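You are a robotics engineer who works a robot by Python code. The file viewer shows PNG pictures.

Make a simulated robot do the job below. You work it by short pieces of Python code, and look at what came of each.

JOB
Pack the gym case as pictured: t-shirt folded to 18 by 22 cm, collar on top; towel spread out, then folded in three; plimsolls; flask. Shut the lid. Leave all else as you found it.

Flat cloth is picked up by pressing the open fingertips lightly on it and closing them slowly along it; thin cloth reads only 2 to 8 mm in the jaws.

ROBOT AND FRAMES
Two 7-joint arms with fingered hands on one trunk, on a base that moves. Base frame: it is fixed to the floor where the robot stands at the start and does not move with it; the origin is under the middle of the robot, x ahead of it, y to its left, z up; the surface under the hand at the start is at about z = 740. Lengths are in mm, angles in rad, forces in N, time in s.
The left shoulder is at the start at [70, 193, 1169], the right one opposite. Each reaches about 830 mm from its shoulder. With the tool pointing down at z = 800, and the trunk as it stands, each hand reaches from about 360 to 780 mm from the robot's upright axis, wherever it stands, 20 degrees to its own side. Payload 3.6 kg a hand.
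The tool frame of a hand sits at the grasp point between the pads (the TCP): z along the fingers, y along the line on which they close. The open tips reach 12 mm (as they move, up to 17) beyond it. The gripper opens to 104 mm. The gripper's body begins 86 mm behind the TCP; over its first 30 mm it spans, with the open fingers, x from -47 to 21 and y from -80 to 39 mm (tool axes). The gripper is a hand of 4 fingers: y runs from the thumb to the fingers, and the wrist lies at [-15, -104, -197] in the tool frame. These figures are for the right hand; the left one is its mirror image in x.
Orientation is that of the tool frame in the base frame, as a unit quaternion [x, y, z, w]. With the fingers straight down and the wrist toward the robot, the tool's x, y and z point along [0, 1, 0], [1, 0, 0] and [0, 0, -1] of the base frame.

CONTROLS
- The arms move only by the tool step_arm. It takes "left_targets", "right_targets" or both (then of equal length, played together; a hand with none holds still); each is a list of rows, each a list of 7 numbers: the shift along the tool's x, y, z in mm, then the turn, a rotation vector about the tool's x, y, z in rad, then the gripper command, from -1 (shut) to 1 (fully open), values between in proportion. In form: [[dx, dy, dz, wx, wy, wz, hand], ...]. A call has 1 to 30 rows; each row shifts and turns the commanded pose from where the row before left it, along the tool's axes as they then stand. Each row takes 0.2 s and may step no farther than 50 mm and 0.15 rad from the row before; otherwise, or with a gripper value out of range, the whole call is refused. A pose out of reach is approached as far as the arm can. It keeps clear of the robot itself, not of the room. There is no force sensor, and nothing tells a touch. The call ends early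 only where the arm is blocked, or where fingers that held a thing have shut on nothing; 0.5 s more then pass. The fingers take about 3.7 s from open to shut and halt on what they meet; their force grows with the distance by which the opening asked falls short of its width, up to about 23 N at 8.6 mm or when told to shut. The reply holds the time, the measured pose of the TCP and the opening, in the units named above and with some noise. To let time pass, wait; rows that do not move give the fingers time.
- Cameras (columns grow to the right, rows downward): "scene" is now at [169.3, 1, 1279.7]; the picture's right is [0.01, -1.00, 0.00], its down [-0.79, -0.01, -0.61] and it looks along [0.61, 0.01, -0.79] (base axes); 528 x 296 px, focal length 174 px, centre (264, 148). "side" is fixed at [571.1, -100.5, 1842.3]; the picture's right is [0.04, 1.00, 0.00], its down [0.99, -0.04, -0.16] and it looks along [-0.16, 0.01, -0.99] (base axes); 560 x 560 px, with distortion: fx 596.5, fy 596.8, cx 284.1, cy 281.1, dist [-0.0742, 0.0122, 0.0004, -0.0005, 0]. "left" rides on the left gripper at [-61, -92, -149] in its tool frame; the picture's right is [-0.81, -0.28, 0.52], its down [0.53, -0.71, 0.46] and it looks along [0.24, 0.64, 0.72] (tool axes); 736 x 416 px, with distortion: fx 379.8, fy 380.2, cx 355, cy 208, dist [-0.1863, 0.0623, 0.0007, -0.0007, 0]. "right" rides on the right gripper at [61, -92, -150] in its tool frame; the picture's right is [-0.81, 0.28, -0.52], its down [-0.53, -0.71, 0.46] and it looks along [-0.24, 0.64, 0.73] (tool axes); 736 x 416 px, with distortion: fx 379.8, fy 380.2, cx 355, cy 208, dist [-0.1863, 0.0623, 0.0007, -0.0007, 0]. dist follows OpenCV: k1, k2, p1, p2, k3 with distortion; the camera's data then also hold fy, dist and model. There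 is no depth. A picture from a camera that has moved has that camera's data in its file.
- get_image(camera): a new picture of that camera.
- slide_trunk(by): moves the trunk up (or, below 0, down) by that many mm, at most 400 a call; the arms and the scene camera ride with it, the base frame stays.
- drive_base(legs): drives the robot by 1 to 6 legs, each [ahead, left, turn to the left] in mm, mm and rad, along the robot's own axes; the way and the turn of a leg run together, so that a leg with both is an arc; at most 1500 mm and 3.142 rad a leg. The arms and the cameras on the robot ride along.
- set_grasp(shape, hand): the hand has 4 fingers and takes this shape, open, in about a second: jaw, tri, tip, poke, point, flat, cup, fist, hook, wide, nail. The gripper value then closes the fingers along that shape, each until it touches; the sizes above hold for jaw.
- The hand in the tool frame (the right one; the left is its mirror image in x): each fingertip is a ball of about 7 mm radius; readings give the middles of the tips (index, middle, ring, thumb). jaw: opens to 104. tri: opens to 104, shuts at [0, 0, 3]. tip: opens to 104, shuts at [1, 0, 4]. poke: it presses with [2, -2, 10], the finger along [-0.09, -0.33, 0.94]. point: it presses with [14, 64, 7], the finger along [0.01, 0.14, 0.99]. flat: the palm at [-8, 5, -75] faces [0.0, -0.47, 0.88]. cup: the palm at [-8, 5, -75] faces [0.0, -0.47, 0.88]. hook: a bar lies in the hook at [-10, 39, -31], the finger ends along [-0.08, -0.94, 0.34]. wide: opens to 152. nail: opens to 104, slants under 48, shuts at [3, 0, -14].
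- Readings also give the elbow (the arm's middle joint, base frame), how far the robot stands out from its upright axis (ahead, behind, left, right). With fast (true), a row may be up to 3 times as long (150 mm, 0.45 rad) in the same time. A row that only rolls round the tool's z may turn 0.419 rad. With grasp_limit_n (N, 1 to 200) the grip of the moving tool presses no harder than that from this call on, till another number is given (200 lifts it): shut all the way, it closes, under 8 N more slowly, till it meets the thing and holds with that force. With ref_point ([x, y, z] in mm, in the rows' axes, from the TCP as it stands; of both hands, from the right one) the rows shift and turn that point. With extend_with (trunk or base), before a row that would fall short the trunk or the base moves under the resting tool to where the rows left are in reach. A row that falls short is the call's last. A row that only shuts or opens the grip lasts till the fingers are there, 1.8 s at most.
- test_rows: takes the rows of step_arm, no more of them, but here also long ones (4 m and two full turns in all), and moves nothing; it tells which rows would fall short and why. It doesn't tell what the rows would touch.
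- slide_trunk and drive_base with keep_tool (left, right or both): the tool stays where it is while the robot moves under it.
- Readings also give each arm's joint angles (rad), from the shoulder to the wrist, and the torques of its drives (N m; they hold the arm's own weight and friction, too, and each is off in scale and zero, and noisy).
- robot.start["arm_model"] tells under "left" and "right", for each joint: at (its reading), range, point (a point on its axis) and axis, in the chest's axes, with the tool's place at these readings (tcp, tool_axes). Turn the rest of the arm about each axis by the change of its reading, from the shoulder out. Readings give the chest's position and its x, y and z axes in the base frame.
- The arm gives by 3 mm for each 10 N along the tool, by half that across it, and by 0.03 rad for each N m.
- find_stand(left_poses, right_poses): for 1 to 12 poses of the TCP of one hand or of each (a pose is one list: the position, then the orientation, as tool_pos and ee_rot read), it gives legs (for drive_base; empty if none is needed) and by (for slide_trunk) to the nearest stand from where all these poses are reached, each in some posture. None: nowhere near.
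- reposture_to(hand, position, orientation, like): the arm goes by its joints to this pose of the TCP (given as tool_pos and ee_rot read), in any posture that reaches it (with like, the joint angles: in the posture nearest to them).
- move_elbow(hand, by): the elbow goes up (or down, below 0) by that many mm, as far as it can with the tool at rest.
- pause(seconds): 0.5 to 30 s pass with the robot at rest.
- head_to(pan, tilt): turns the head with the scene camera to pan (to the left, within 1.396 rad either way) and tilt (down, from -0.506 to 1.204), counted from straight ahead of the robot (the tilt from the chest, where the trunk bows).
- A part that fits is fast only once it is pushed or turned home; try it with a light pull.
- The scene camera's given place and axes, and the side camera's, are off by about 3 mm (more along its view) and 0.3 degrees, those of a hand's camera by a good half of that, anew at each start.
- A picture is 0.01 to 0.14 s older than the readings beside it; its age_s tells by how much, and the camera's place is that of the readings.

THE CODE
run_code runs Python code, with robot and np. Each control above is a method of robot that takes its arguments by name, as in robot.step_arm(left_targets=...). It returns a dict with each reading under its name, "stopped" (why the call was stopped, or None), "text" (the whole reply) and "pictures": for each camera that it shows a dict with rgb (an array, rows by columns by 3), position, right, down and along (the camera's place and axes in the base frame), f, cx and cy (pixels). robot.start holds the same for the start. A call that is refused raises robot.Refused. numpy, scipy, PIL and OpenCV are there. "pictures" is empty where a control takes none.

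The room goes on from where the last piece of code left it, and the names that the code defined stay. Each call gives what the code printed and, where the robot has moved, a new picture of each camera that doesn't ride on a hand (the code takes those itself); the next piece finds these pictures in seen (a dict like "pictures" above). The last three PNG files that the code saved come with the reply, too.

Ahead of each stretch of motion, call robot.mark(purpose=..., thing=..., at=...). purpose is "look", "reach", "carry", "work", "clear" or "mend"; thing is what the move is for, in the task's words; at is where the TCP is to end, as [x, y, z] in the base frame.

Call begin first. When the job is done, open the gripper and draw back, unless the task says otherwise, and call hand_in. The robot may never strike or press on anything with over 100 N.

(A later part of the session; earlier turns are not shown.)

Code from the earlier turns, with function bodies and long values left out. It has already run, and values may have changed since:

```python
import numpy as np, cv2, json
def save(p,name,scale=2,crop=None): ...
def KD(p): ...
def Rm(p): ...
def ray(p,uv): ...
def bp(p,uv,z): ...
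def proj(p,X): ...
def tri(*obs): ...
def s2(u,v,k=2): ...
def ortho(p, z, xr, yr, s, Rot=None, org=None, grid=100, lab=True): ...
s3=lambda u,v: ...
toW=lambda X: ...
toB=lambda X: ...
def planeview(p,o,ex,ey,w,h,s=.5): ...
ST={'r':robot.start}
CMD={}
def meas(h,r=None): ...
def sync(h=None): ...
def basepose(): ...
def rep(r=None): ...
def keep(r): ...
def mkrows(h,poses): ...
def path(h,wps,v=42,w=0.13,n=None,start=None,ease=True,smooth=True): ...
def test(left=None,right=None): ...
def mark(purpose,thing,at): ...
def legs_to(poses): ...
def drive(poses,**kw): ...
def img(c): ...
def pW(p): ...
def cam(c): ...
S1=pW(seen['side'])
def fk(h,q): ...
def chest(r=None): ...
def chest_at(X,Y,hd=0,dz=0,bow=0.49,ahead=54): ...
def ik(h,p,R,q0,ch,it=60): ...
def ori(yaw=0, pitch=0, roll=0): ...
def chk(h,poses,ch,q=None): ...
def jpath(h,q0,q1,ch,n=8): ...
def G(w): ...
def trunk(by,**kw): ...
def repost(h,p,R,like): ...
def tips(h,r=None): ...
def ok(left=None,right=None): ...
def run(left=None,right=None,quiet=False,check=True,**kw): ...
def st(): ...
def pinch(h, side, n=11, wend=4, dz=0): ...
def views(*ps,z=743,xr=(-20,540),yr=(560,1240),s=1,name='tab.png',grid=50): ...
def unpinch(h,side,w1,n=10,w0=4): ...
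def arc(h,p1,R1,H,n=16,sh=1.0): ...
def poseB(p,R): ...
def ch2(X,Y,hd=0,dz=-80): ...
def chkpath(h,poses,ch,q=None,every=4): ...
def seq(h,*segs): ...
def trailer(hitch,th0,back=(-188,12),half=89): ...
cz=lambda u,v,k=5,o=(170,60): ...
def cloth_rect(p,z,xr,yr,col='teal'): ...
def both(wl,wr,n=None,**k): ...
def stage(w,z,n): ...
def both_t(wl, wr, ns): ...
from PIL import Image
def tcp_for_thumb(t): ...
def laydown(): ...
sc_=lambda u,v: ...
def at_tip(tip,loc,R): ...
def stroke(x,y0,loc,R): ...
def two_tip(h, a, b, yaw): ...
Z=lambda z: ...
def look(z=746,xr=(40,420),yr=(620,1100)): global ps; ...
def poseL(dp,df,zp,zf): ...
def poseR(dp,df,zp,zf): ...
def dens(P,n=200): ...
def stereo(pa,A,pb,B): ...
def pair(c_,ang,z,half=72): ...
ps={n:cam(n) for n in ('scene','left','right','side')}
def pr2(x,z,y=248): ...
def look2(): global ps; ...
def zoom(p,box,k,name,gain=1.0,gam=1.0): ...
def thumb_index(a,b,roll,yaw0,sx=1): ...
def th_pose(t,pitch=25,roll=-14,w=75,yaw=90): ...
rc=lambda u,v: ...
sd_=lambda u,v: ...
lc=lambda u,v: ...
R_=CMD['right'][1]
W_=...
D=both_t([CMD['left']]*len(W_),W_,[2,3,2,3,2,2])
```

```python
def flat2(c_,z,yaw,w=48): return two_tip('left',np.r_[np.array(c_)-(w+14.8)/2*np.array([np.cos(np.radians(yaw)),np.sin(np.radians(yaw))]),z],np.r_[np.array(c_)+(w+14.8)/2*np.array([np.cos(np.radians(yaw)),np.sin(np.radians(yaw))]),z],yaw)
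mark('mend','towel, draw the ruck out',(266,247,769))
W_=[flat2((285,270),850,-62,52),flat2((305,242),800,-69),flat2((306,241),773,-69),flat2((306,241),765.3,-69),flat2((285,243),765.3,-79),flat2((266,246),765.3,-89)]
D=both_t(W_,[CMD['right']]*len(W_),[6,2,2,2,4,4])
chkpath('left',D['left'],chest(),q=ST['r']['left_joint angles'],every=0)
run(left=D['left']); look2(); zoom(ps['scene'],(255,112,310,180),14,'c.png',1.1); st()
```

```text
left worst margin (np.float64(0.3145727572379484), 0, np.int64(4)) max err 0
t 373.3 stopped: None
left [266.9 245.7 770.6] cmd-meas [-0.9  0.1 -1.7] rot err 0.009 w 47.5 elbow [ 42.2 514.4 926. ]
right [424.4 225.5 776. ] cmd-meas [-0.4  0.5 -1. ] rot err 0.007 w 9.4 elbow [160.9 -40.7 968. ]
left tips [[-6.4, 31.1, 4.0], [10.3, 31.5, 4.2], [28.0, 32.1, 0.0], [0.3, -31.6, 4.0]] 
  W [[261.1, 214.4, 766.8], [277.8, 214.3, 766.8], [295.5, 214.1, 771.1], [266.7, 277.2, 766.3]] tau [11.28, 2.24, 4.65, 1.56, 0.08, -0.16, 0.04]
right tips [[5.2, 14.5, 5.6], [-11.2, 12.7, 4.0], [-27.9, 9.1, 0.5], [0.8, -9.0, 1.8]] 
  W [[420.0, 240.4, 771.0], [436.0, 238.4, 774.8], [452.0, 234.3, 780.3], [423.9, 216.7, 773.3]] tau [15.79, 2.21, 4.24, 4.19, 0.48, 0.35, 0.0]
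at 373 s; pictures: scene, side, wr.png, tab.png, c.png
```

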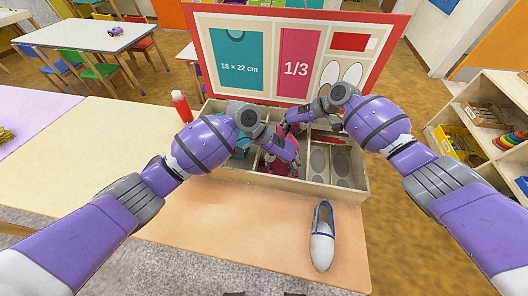

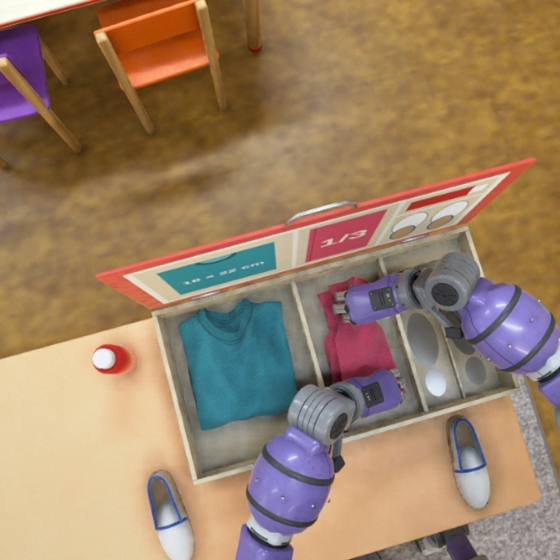

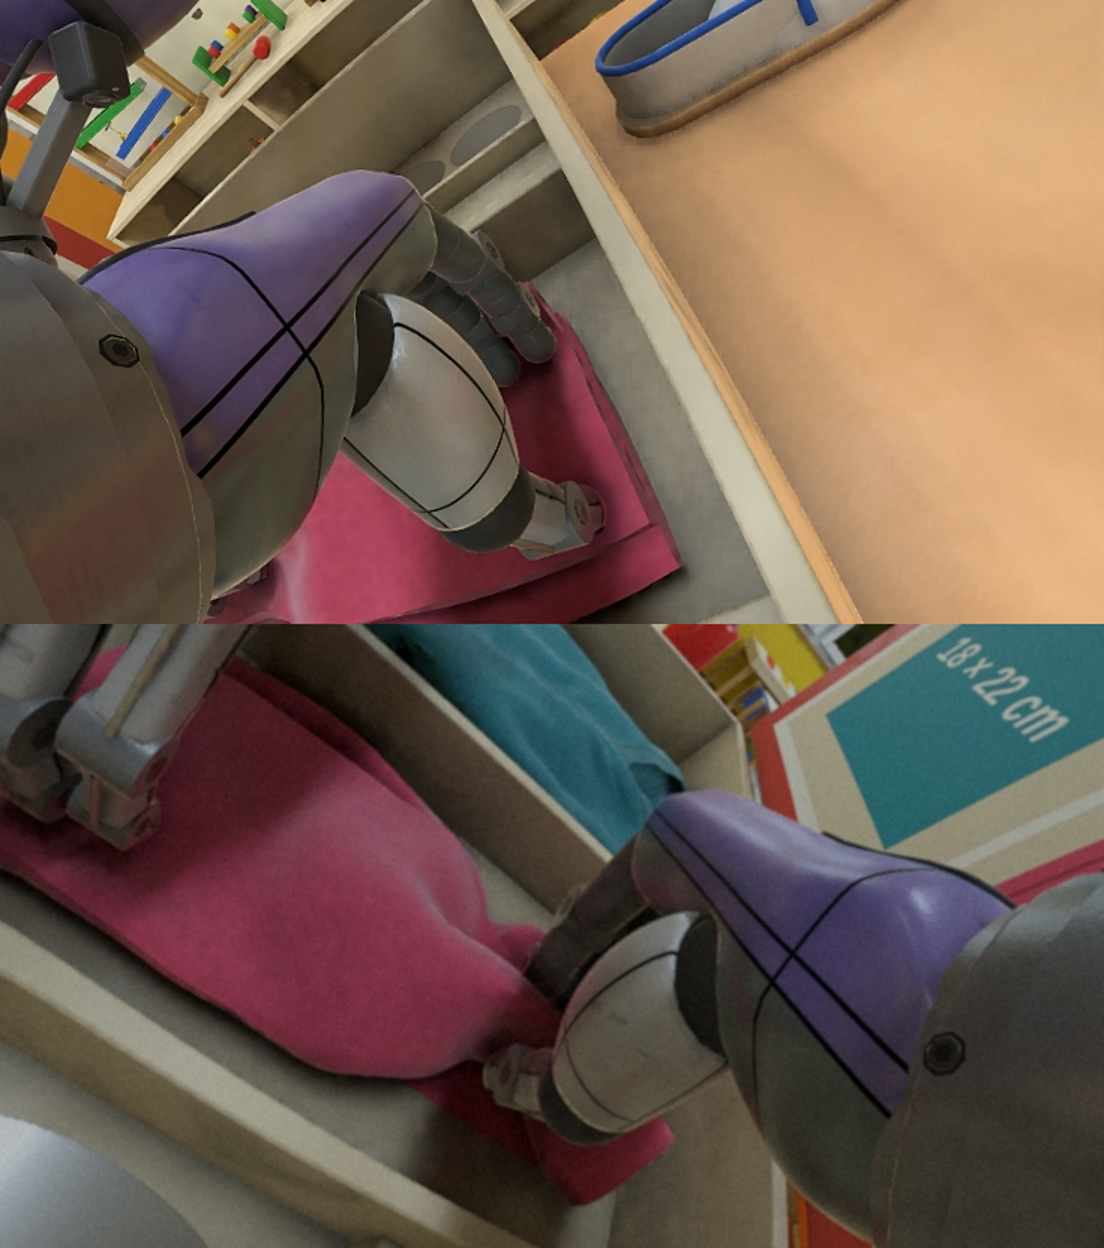

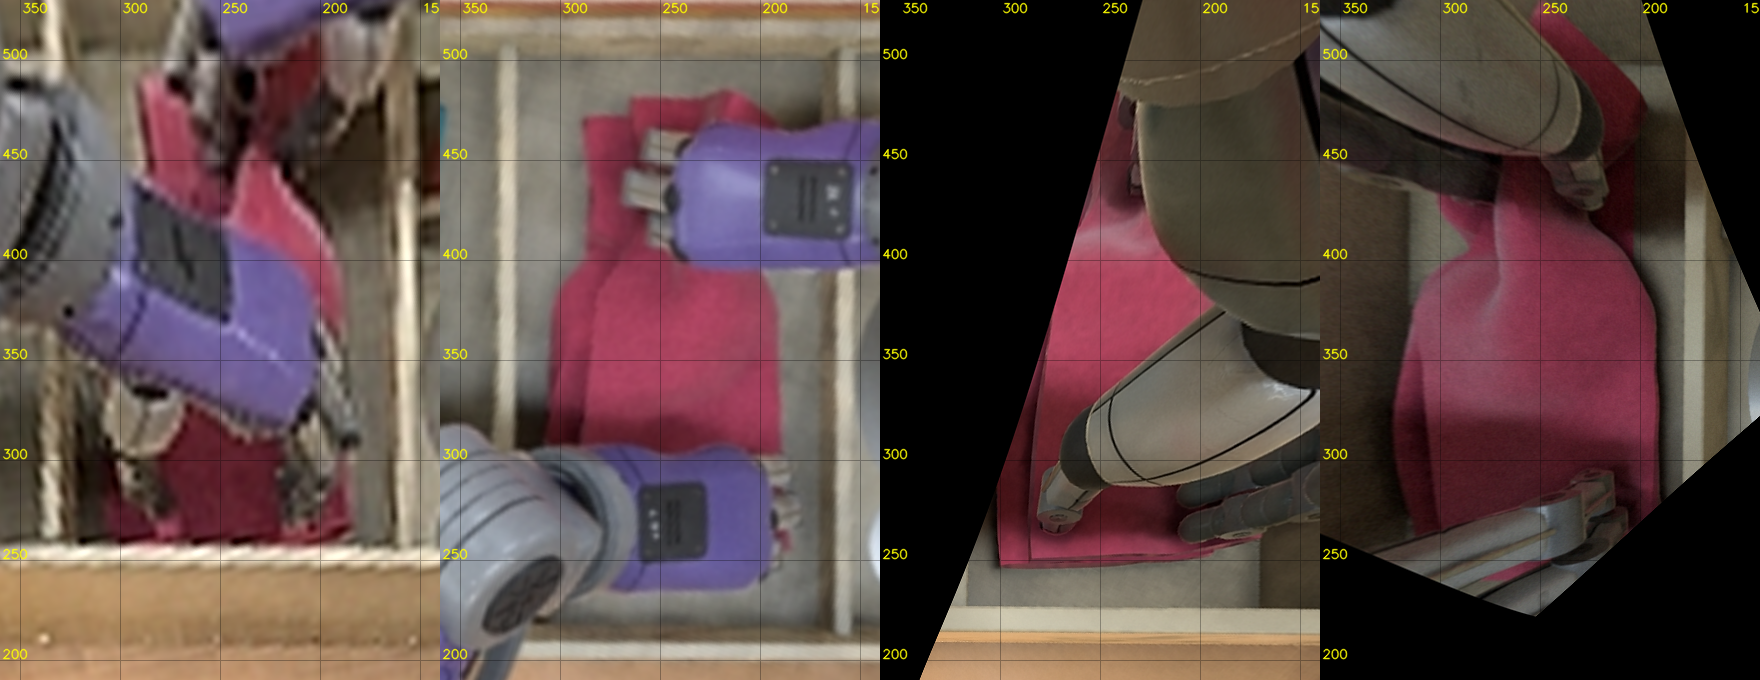

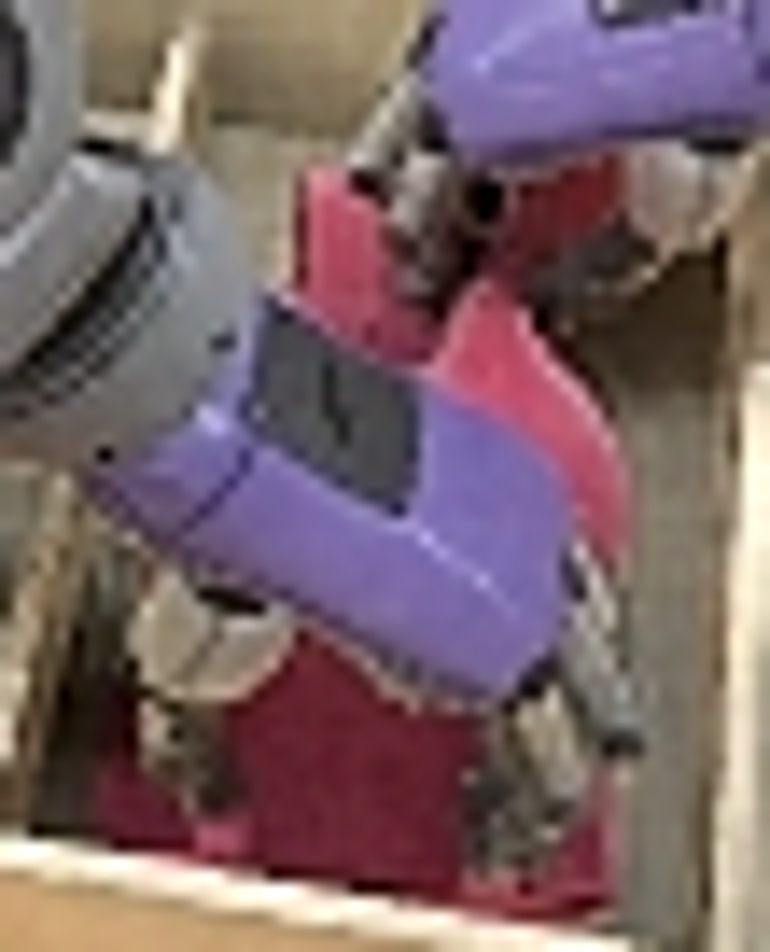

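```python
ix=(420,241,770)
W_=[thumb_index((423.5,215,774),ix,-8,90),thumb_index((423.5,200,779),ix,-8,90),thumb_index((423.5,190,787),(420,241,770),-8,90),thumb_index((420,195,815),(416,250,805),-8,90),thumb_index((412,180,860),(408,245,860),-8,90)]
D=both_t([CMD['left']]*len(W_),W_,[2,3,3,2,3])
run(right=D['right']); look2(); zoom(ps['scene'],(255,112,310,180),14,'c.png',1.1)
```

```text
t 376.4 stopped: None
left [266.4 245.6 770.2] cmd-meas [-0.4  0.1 -1.3] rot err 0.003 w 48.2 elbow [ 42.2 514.4 926. ]
right [412.2 211.6 864.8] cmd-meas [ 0.3  0.9 -0.9] rot err 0.003 w 49.3 elbow [169.9 -67.5 996. ]
at 376 s; pictures: scene, side, wr.png, tab.png, c.png
```

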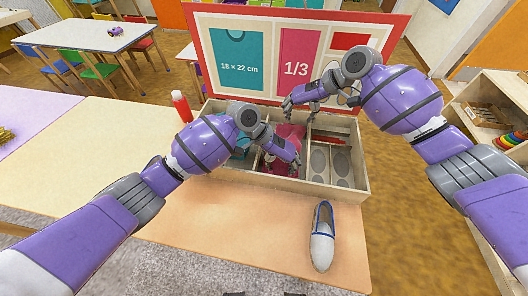

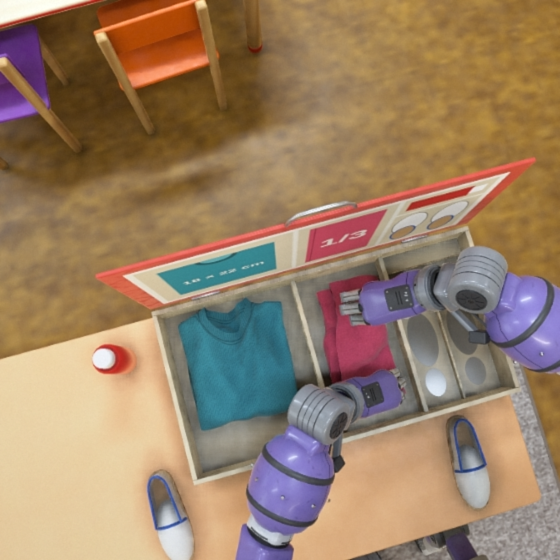

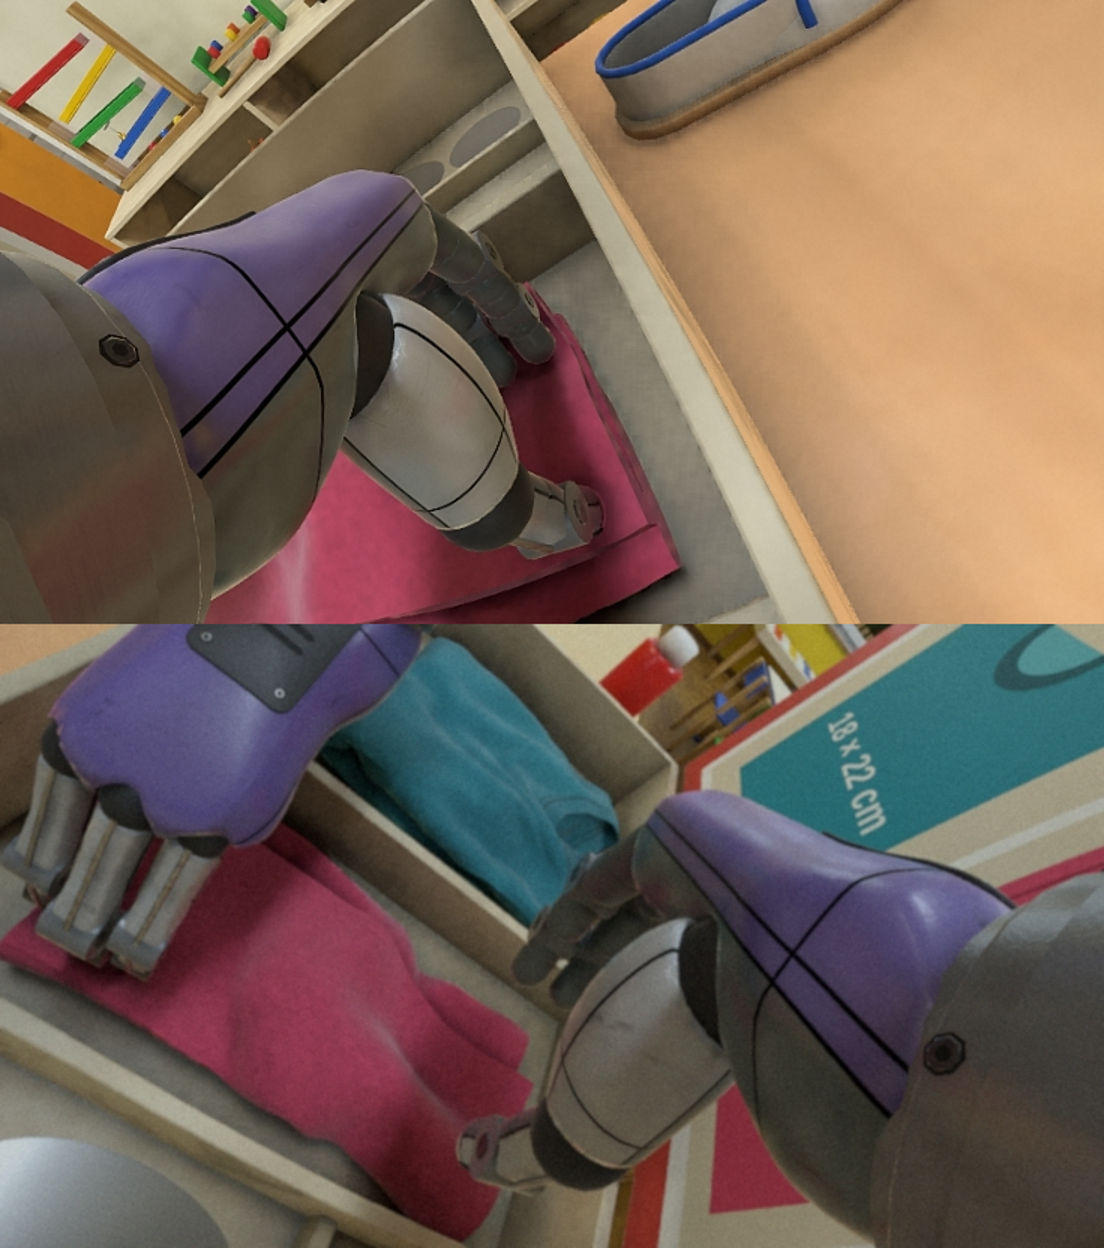

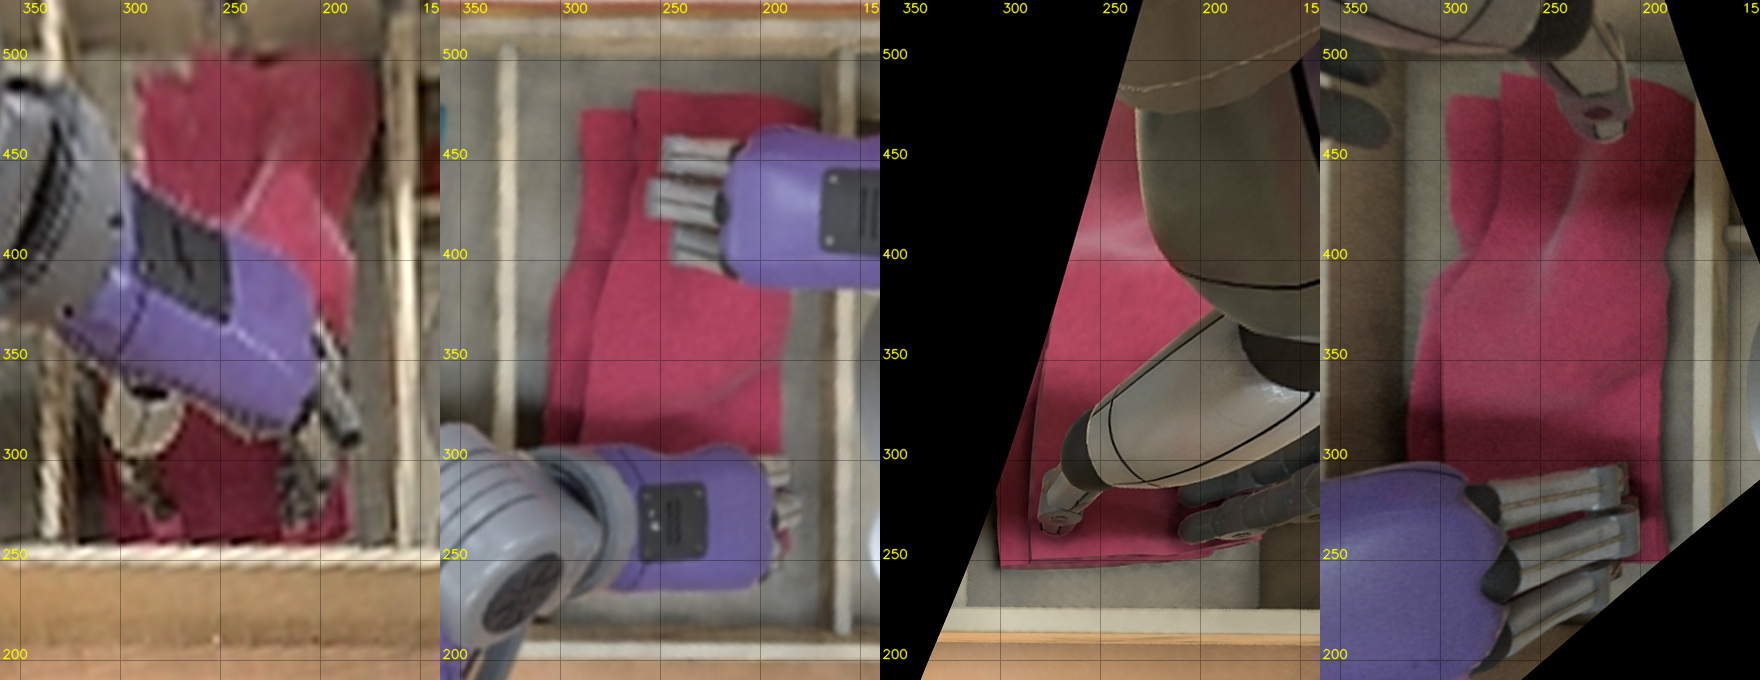

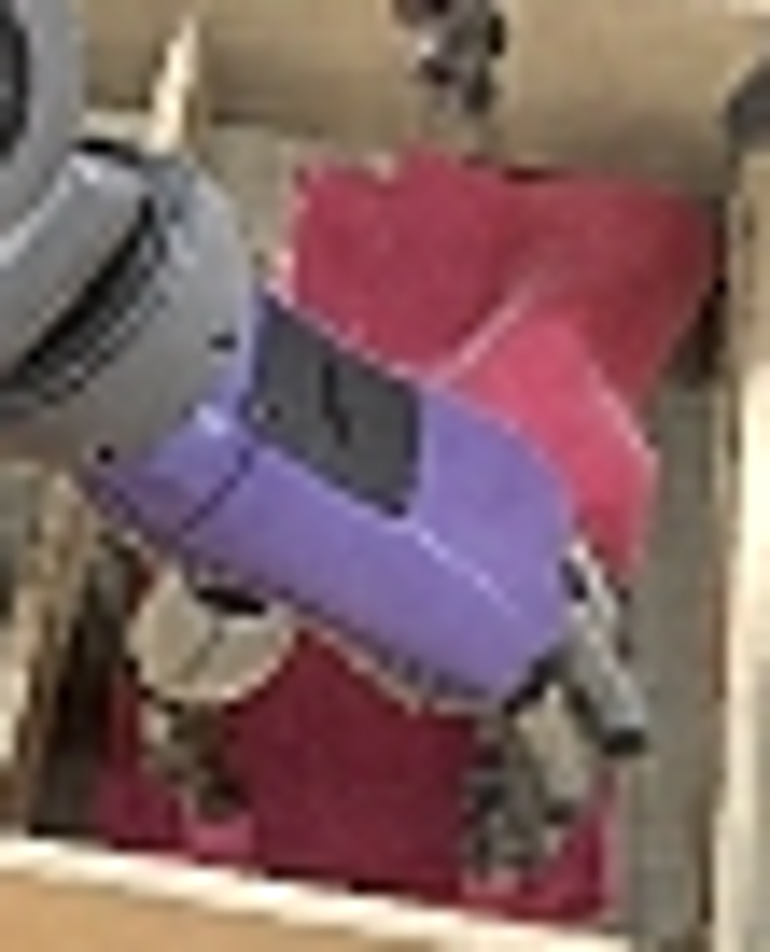

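```python
mark('work','towel, draw it straight',(452,240,769))
def rp_(x,y,z): return thumb_index((x+6,y-27,z),(x,y+27,z),-6,90)
WR=[rp_(440,222,805),rp_(446,222,774),rp_(446,222,765),rp_(449,237,765),rp_(449,237,780),rp_(430,215,850),rp_(380,170,890)]
cl=CMD['left']
WL=[cl,cl,cl,flat2((258,246),765.3,-90),flat2((258,246),780,-90),flat2((262,270),850,-80),(np.array([215,400,895.]),ori(-50,0),G(70))]
D=both_t(WL,WR,[3,2,2,4,1,3,4])
run(**D); look2(); zoom(ps['scene'],(255,112,310,180),14,'c.png',1.1); cloth_rect(ps['side'],758,(220,502),(168,328),col='pink');
```

```text
t 380.9 stopped: None
left [214.5 399.7 895.5] cmd-meas [ 0.5  0.3 -0.5] rot err 0.002 w 68.0 elbow [-49.7 641.3 960. ]
right [385.3 169.1 894.4] cmd-meas [ 0.3  1.  -0.6] rot err 0.004 w 40.0 elbow [ 157.9 -108.9 1009. ]
bbox X 238.5 488.5 Y 186.5 309.5 rect [363. 248.] [123. 250.] 89.9 fill 0.92
at 381 s; pictures: scene, side, wr.png, tab.png, c.png
```

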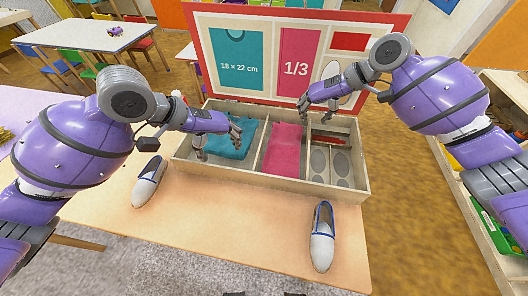

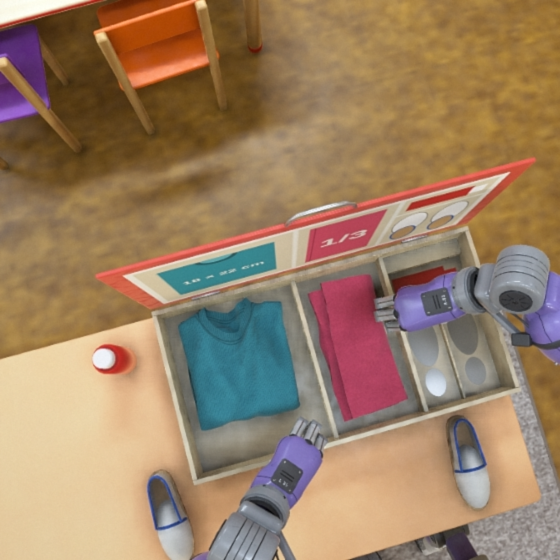

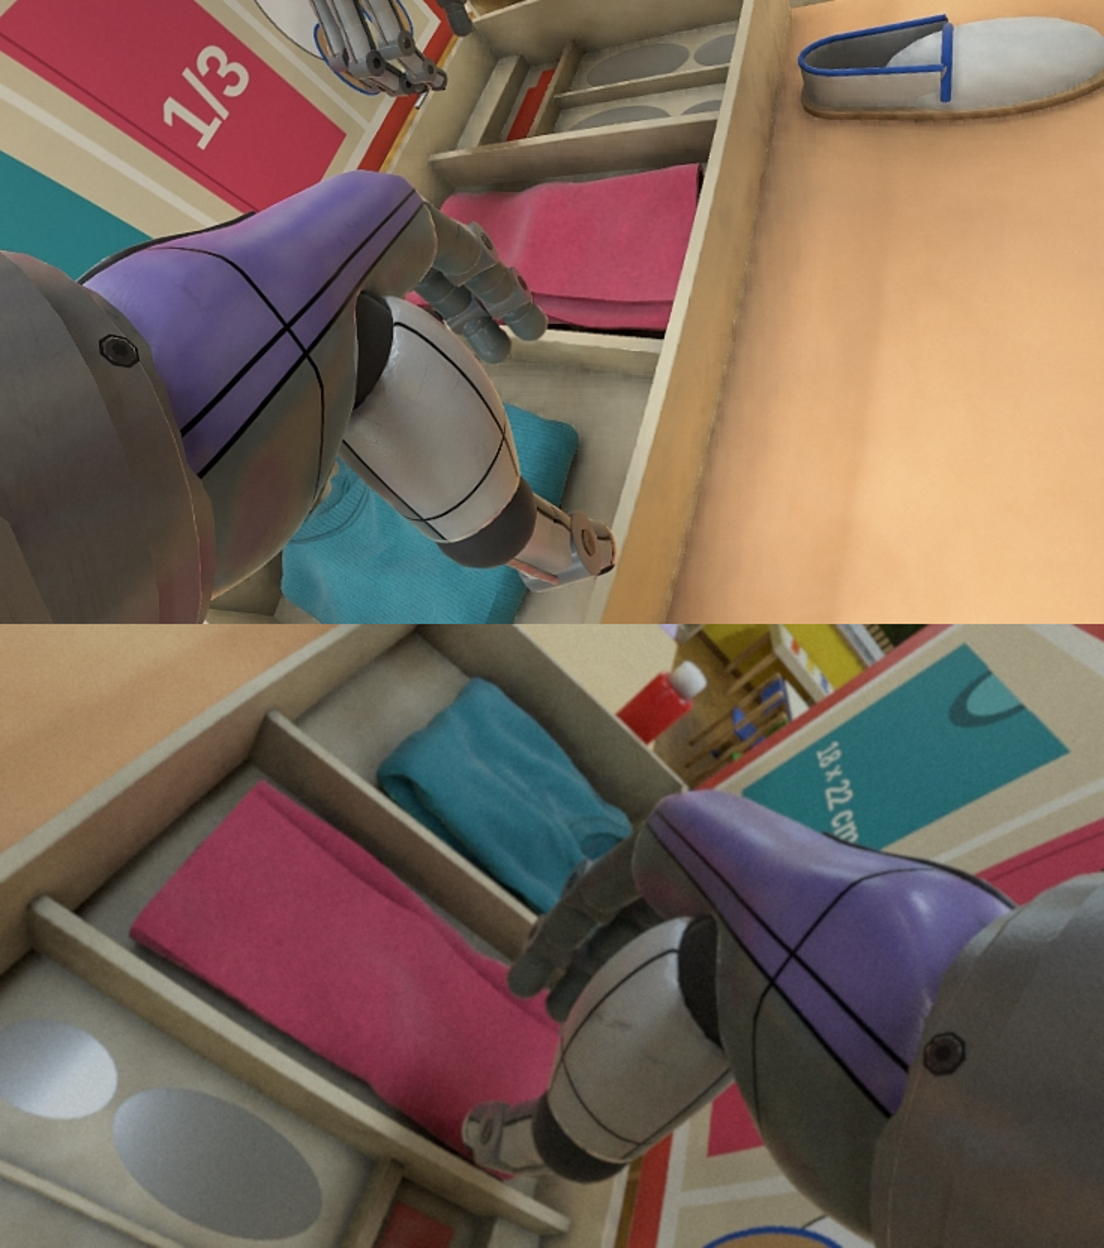

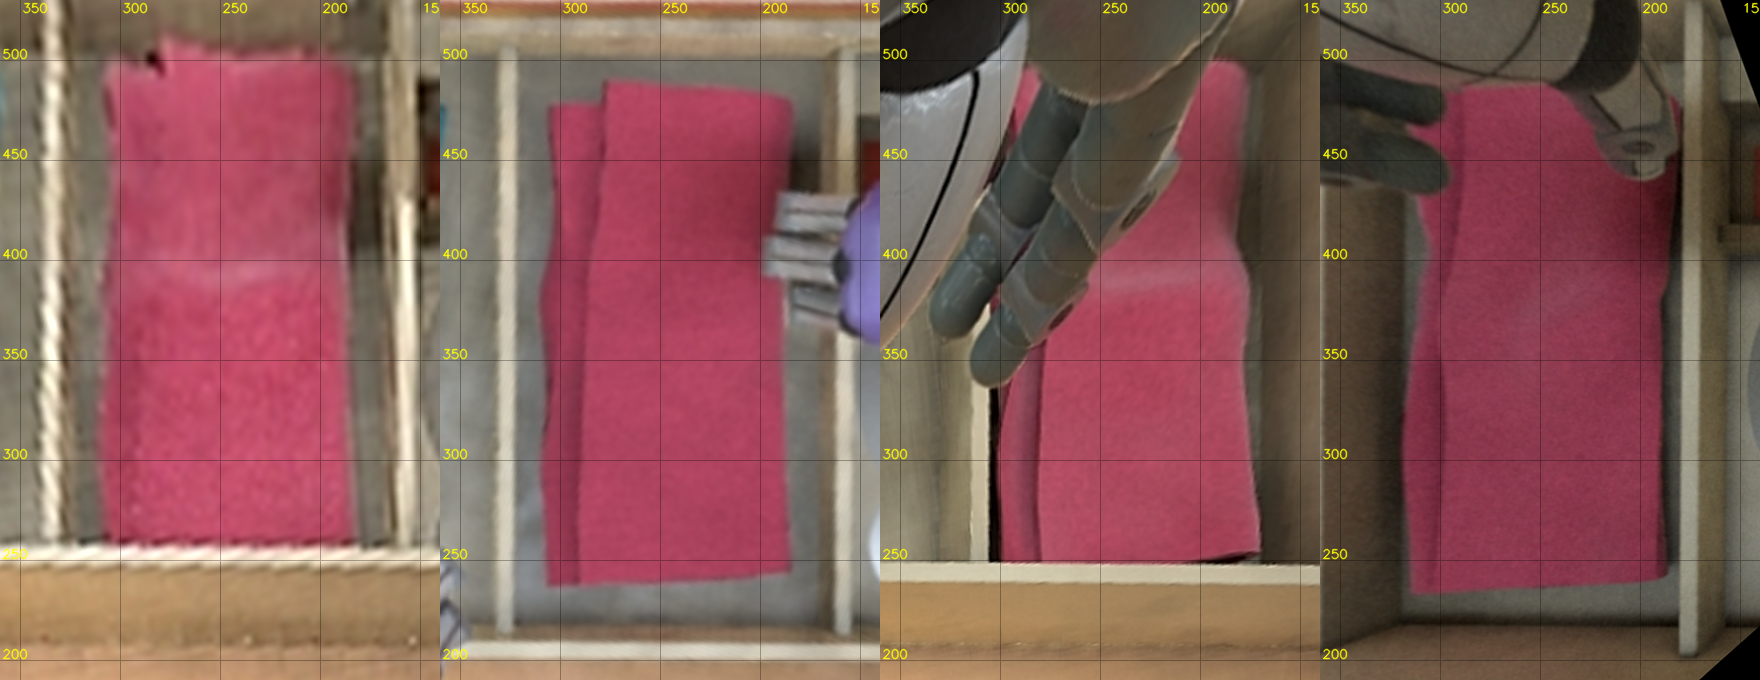

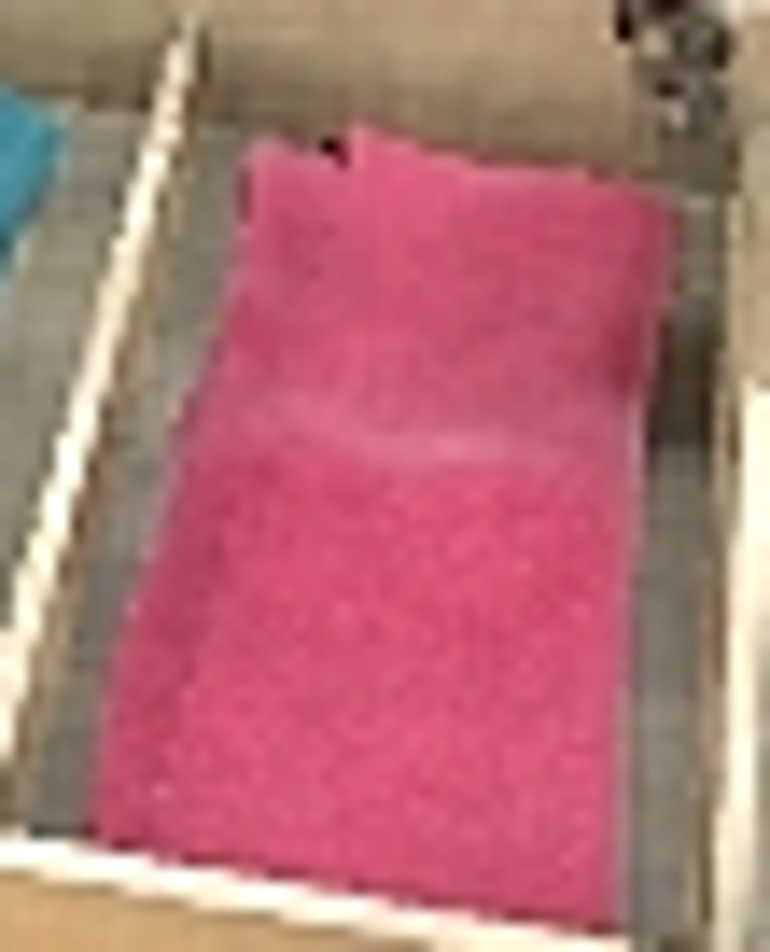

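```python
a=np.hstack([ortho(ps['side'],770,(0,280),(40,190),.35,grid=50),ortho(ps['side'],770,(0,280),(575,725),.35,grid=50),ortho(S1,750,(200,480),(-10,190),.35,grid=50)])
Image.fromarray(a).save('a.png')
zoom(ps['left'],(500,0,736,110),6,'b.png',1.0)
zoom(ps['scene'],(120,140,185,220),12,'c.png',1.0)
```

```text
at 381 s; pictures: a.png, b.png, c.png
```

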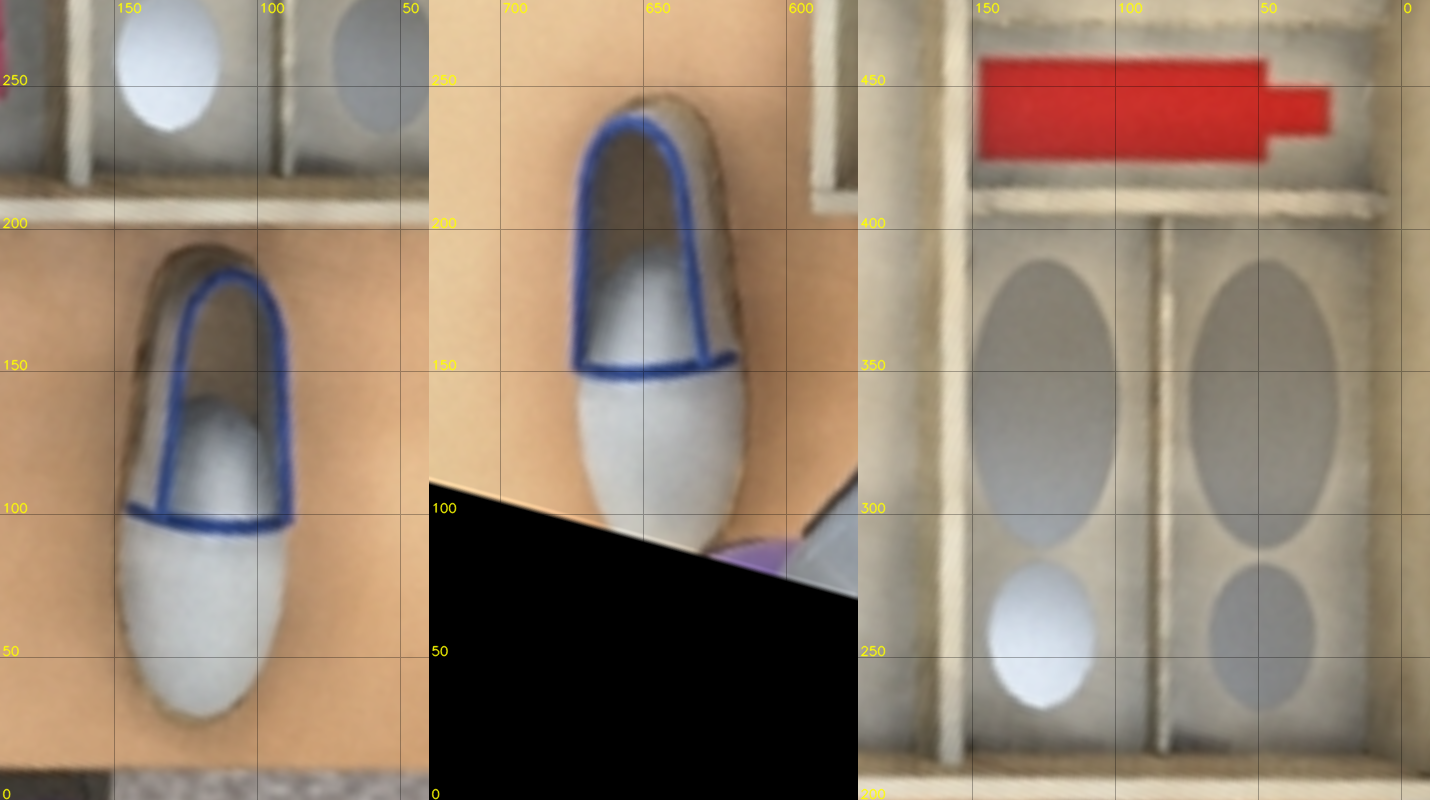

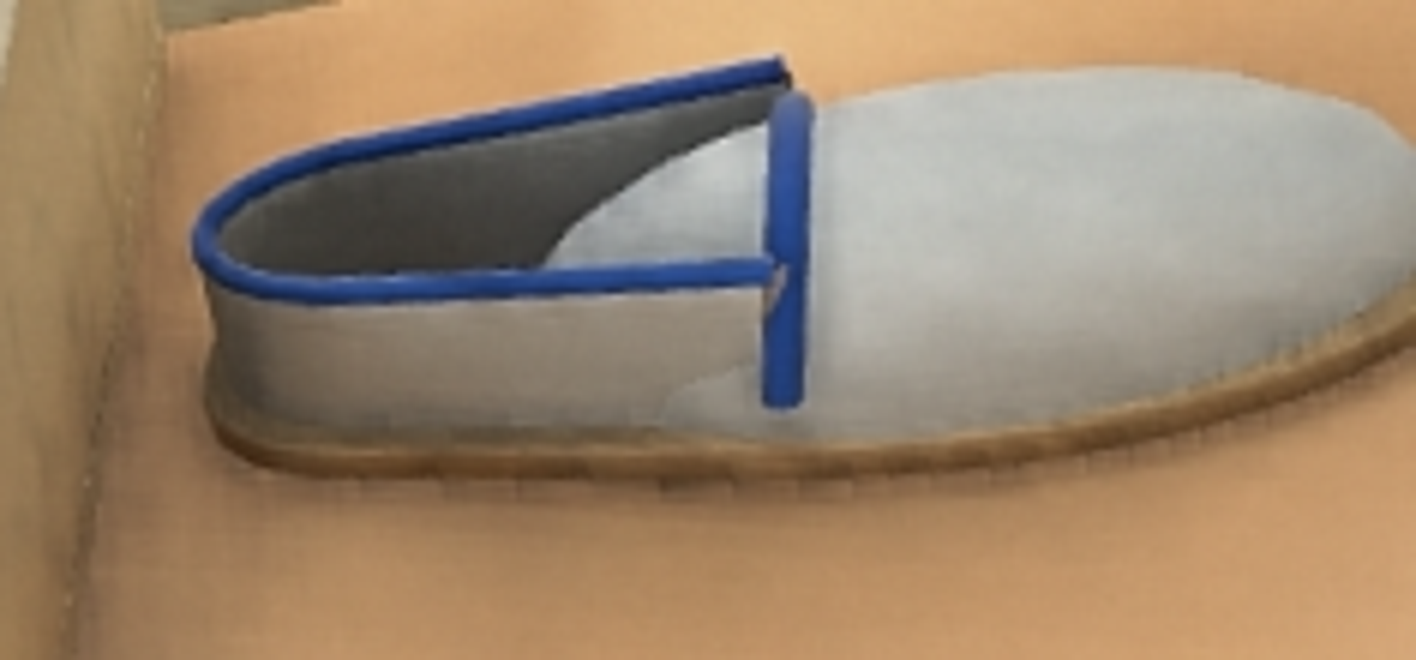

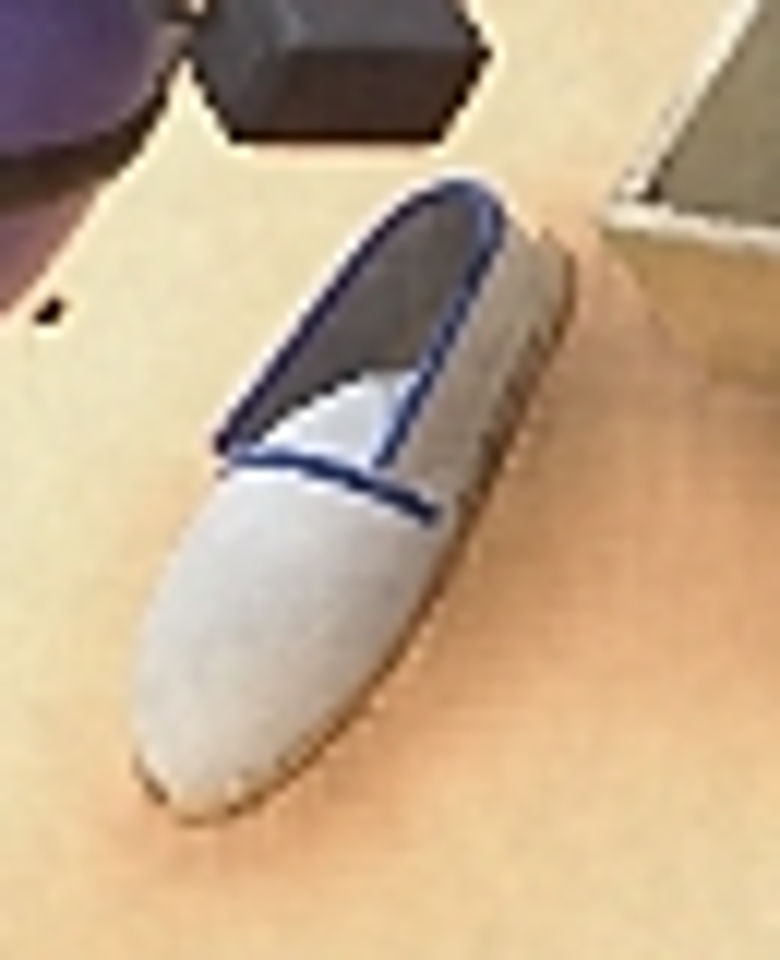

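```python
zoom(ps['side'],(435,405,505,515),10,'a.png'); zoom(ps['side'],(135,460,205,560),10,'b.png'); zoom(ps['scene'],(295,192,350,278),13,'c.png')
```

```text
at 381 s; pictures: a.png, b.png, c.png
```

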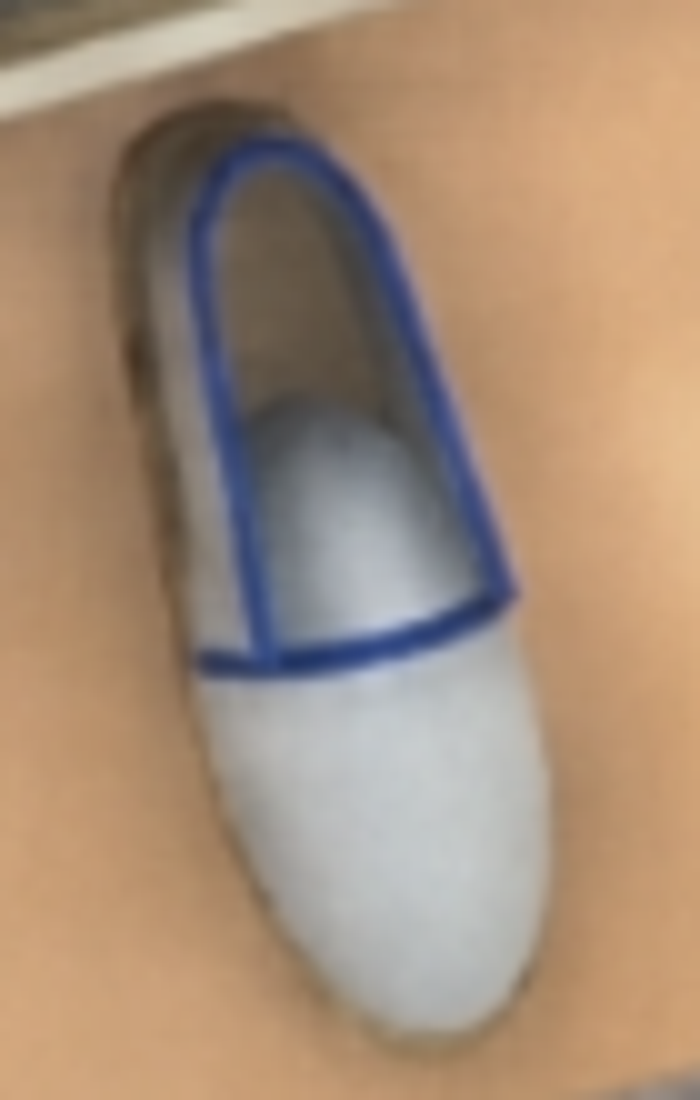

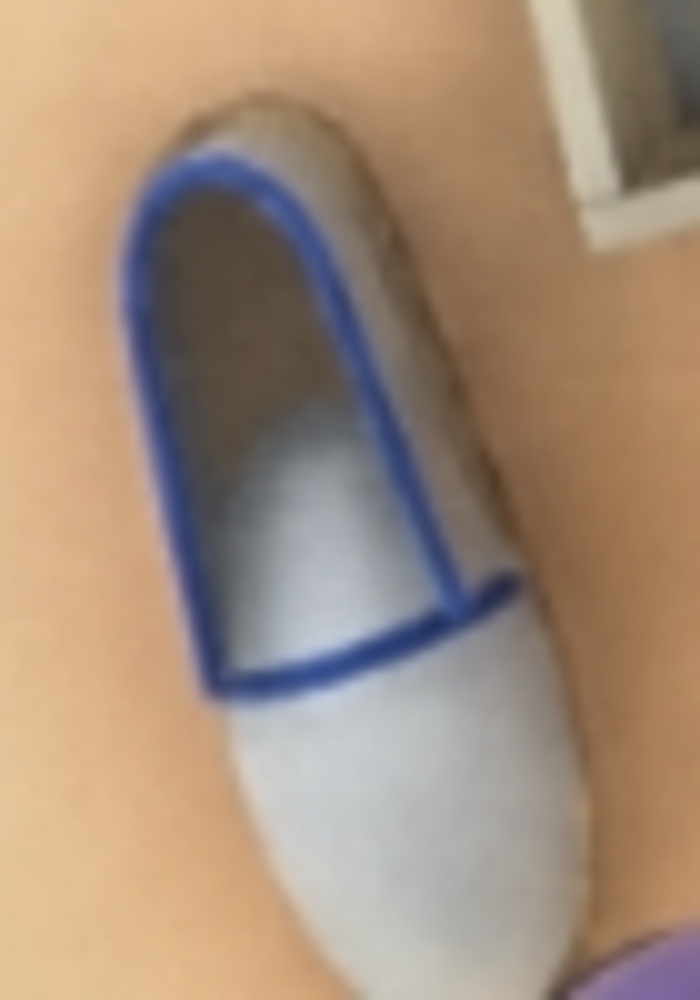

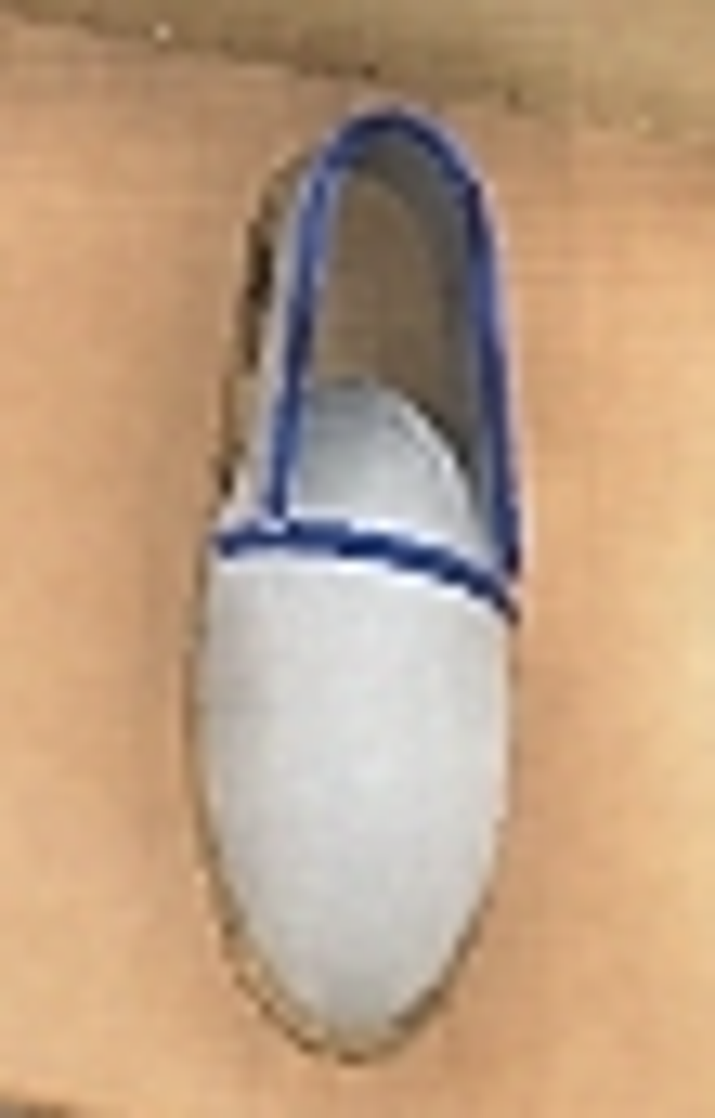

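```python
sA=lambda u,v:(ps['side'],cz(u,v,10,(435,405))); sB=lambda u,v:(ps['side'],cz(u,v,10,(135,460)))
cA=lambda u,v:(ps['scene'],cz(u,v,13,(295,192))); cB=lambda u,v:(ps['scene'],cz(u,v,12,(120,140))); lA=lambda u,v:(ps['left'],cz(u,v,6,(500,0)))
print('A heel rim',tri(sA(275,148),cA(388,118),lA(207,240)))
print('A left rim end',tri(sA(266,655),cA(278,515),lA(772,270)))
print('A right rim end',tri(sA(503,590),cA(510,572),lA(780,68)))
print('A heel sole',bp(*sA(205,100),744),'toe',bp(*sA(440,1060),744),bp(*cA(345,1062),744))
print('A widest',bp(*sA(215,800),745),bp(*sA(548,760),752),bp(*cA(187,720),745),bp(*cA(520,700),752))
print('B heel rim',tri(sB(200,168),cB(458,188)))
print('B left rim end',tri(sB(214,685),cB(225,445)))
print('B right rim end',tri(sB(458,608),cB(382,462)))
print('B heel sole',bp(*sB(255,90),744),'toe',bp(*cB(185,828),744))
Image.fromarray(np.hstack([ortho(ps['right'],z,(200,500),(-10,190),.5,grid=50) for z in (765,)]+[ortho(ps['left'],765,(200,500),(-10,190),.5,grid=50),ortho(ps['scene'],765,(200,500),(-10,190),.5,grid=50),ortho(S1,765,(200,500),(-10,190),.5,grid=50)])).save('a.png')
```

```text
A heel rim (array([185.2, 109.4, 779.1]), [array([-1.,  0.]), array([0.3, 0.7]), array([-1.4, -0.8])])
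A left rim end (array([101.9, 134.1, 778.7]), [array([ 0.9, -0.1]), array([-0.8,  0.2]), array([-1.3, -0.1])])
A right rim end (array([100.3,  90.6, 779. ]), [array([1. , 0.1]), array([-0.8,  0.2]), array([-1.4,  0.1])])
A heel sole [191.3 108.2 744. ] toe [ 17.8 118.8 744. ] [ 20.5 111.1 744. ]
A widest [ 73.  144.4 745. ] [ 64.1  86.1 752. ] [ 70.4 141.7 745. ] [ 85.   79.3 752. ]
B heel rim (array([238.4, 651.3, 780.2]), [array([-0.2,  0.2]), array([ 0.1, -0. ])])
B left rim end (array([154.6, 670.2, 776.3]), [array([ 0.5, -1. ]), array([-0.7,  0.2])])
B right rim end (array([156.7, 625.3, 779.8]), [array([ 0.5, -1. ]), array([-0.7,  0.2])])
B heel sole [245.7 647.  744. ] toe [ 72.6 642.1 744. ]
at 381 s; pictures: a.png
```

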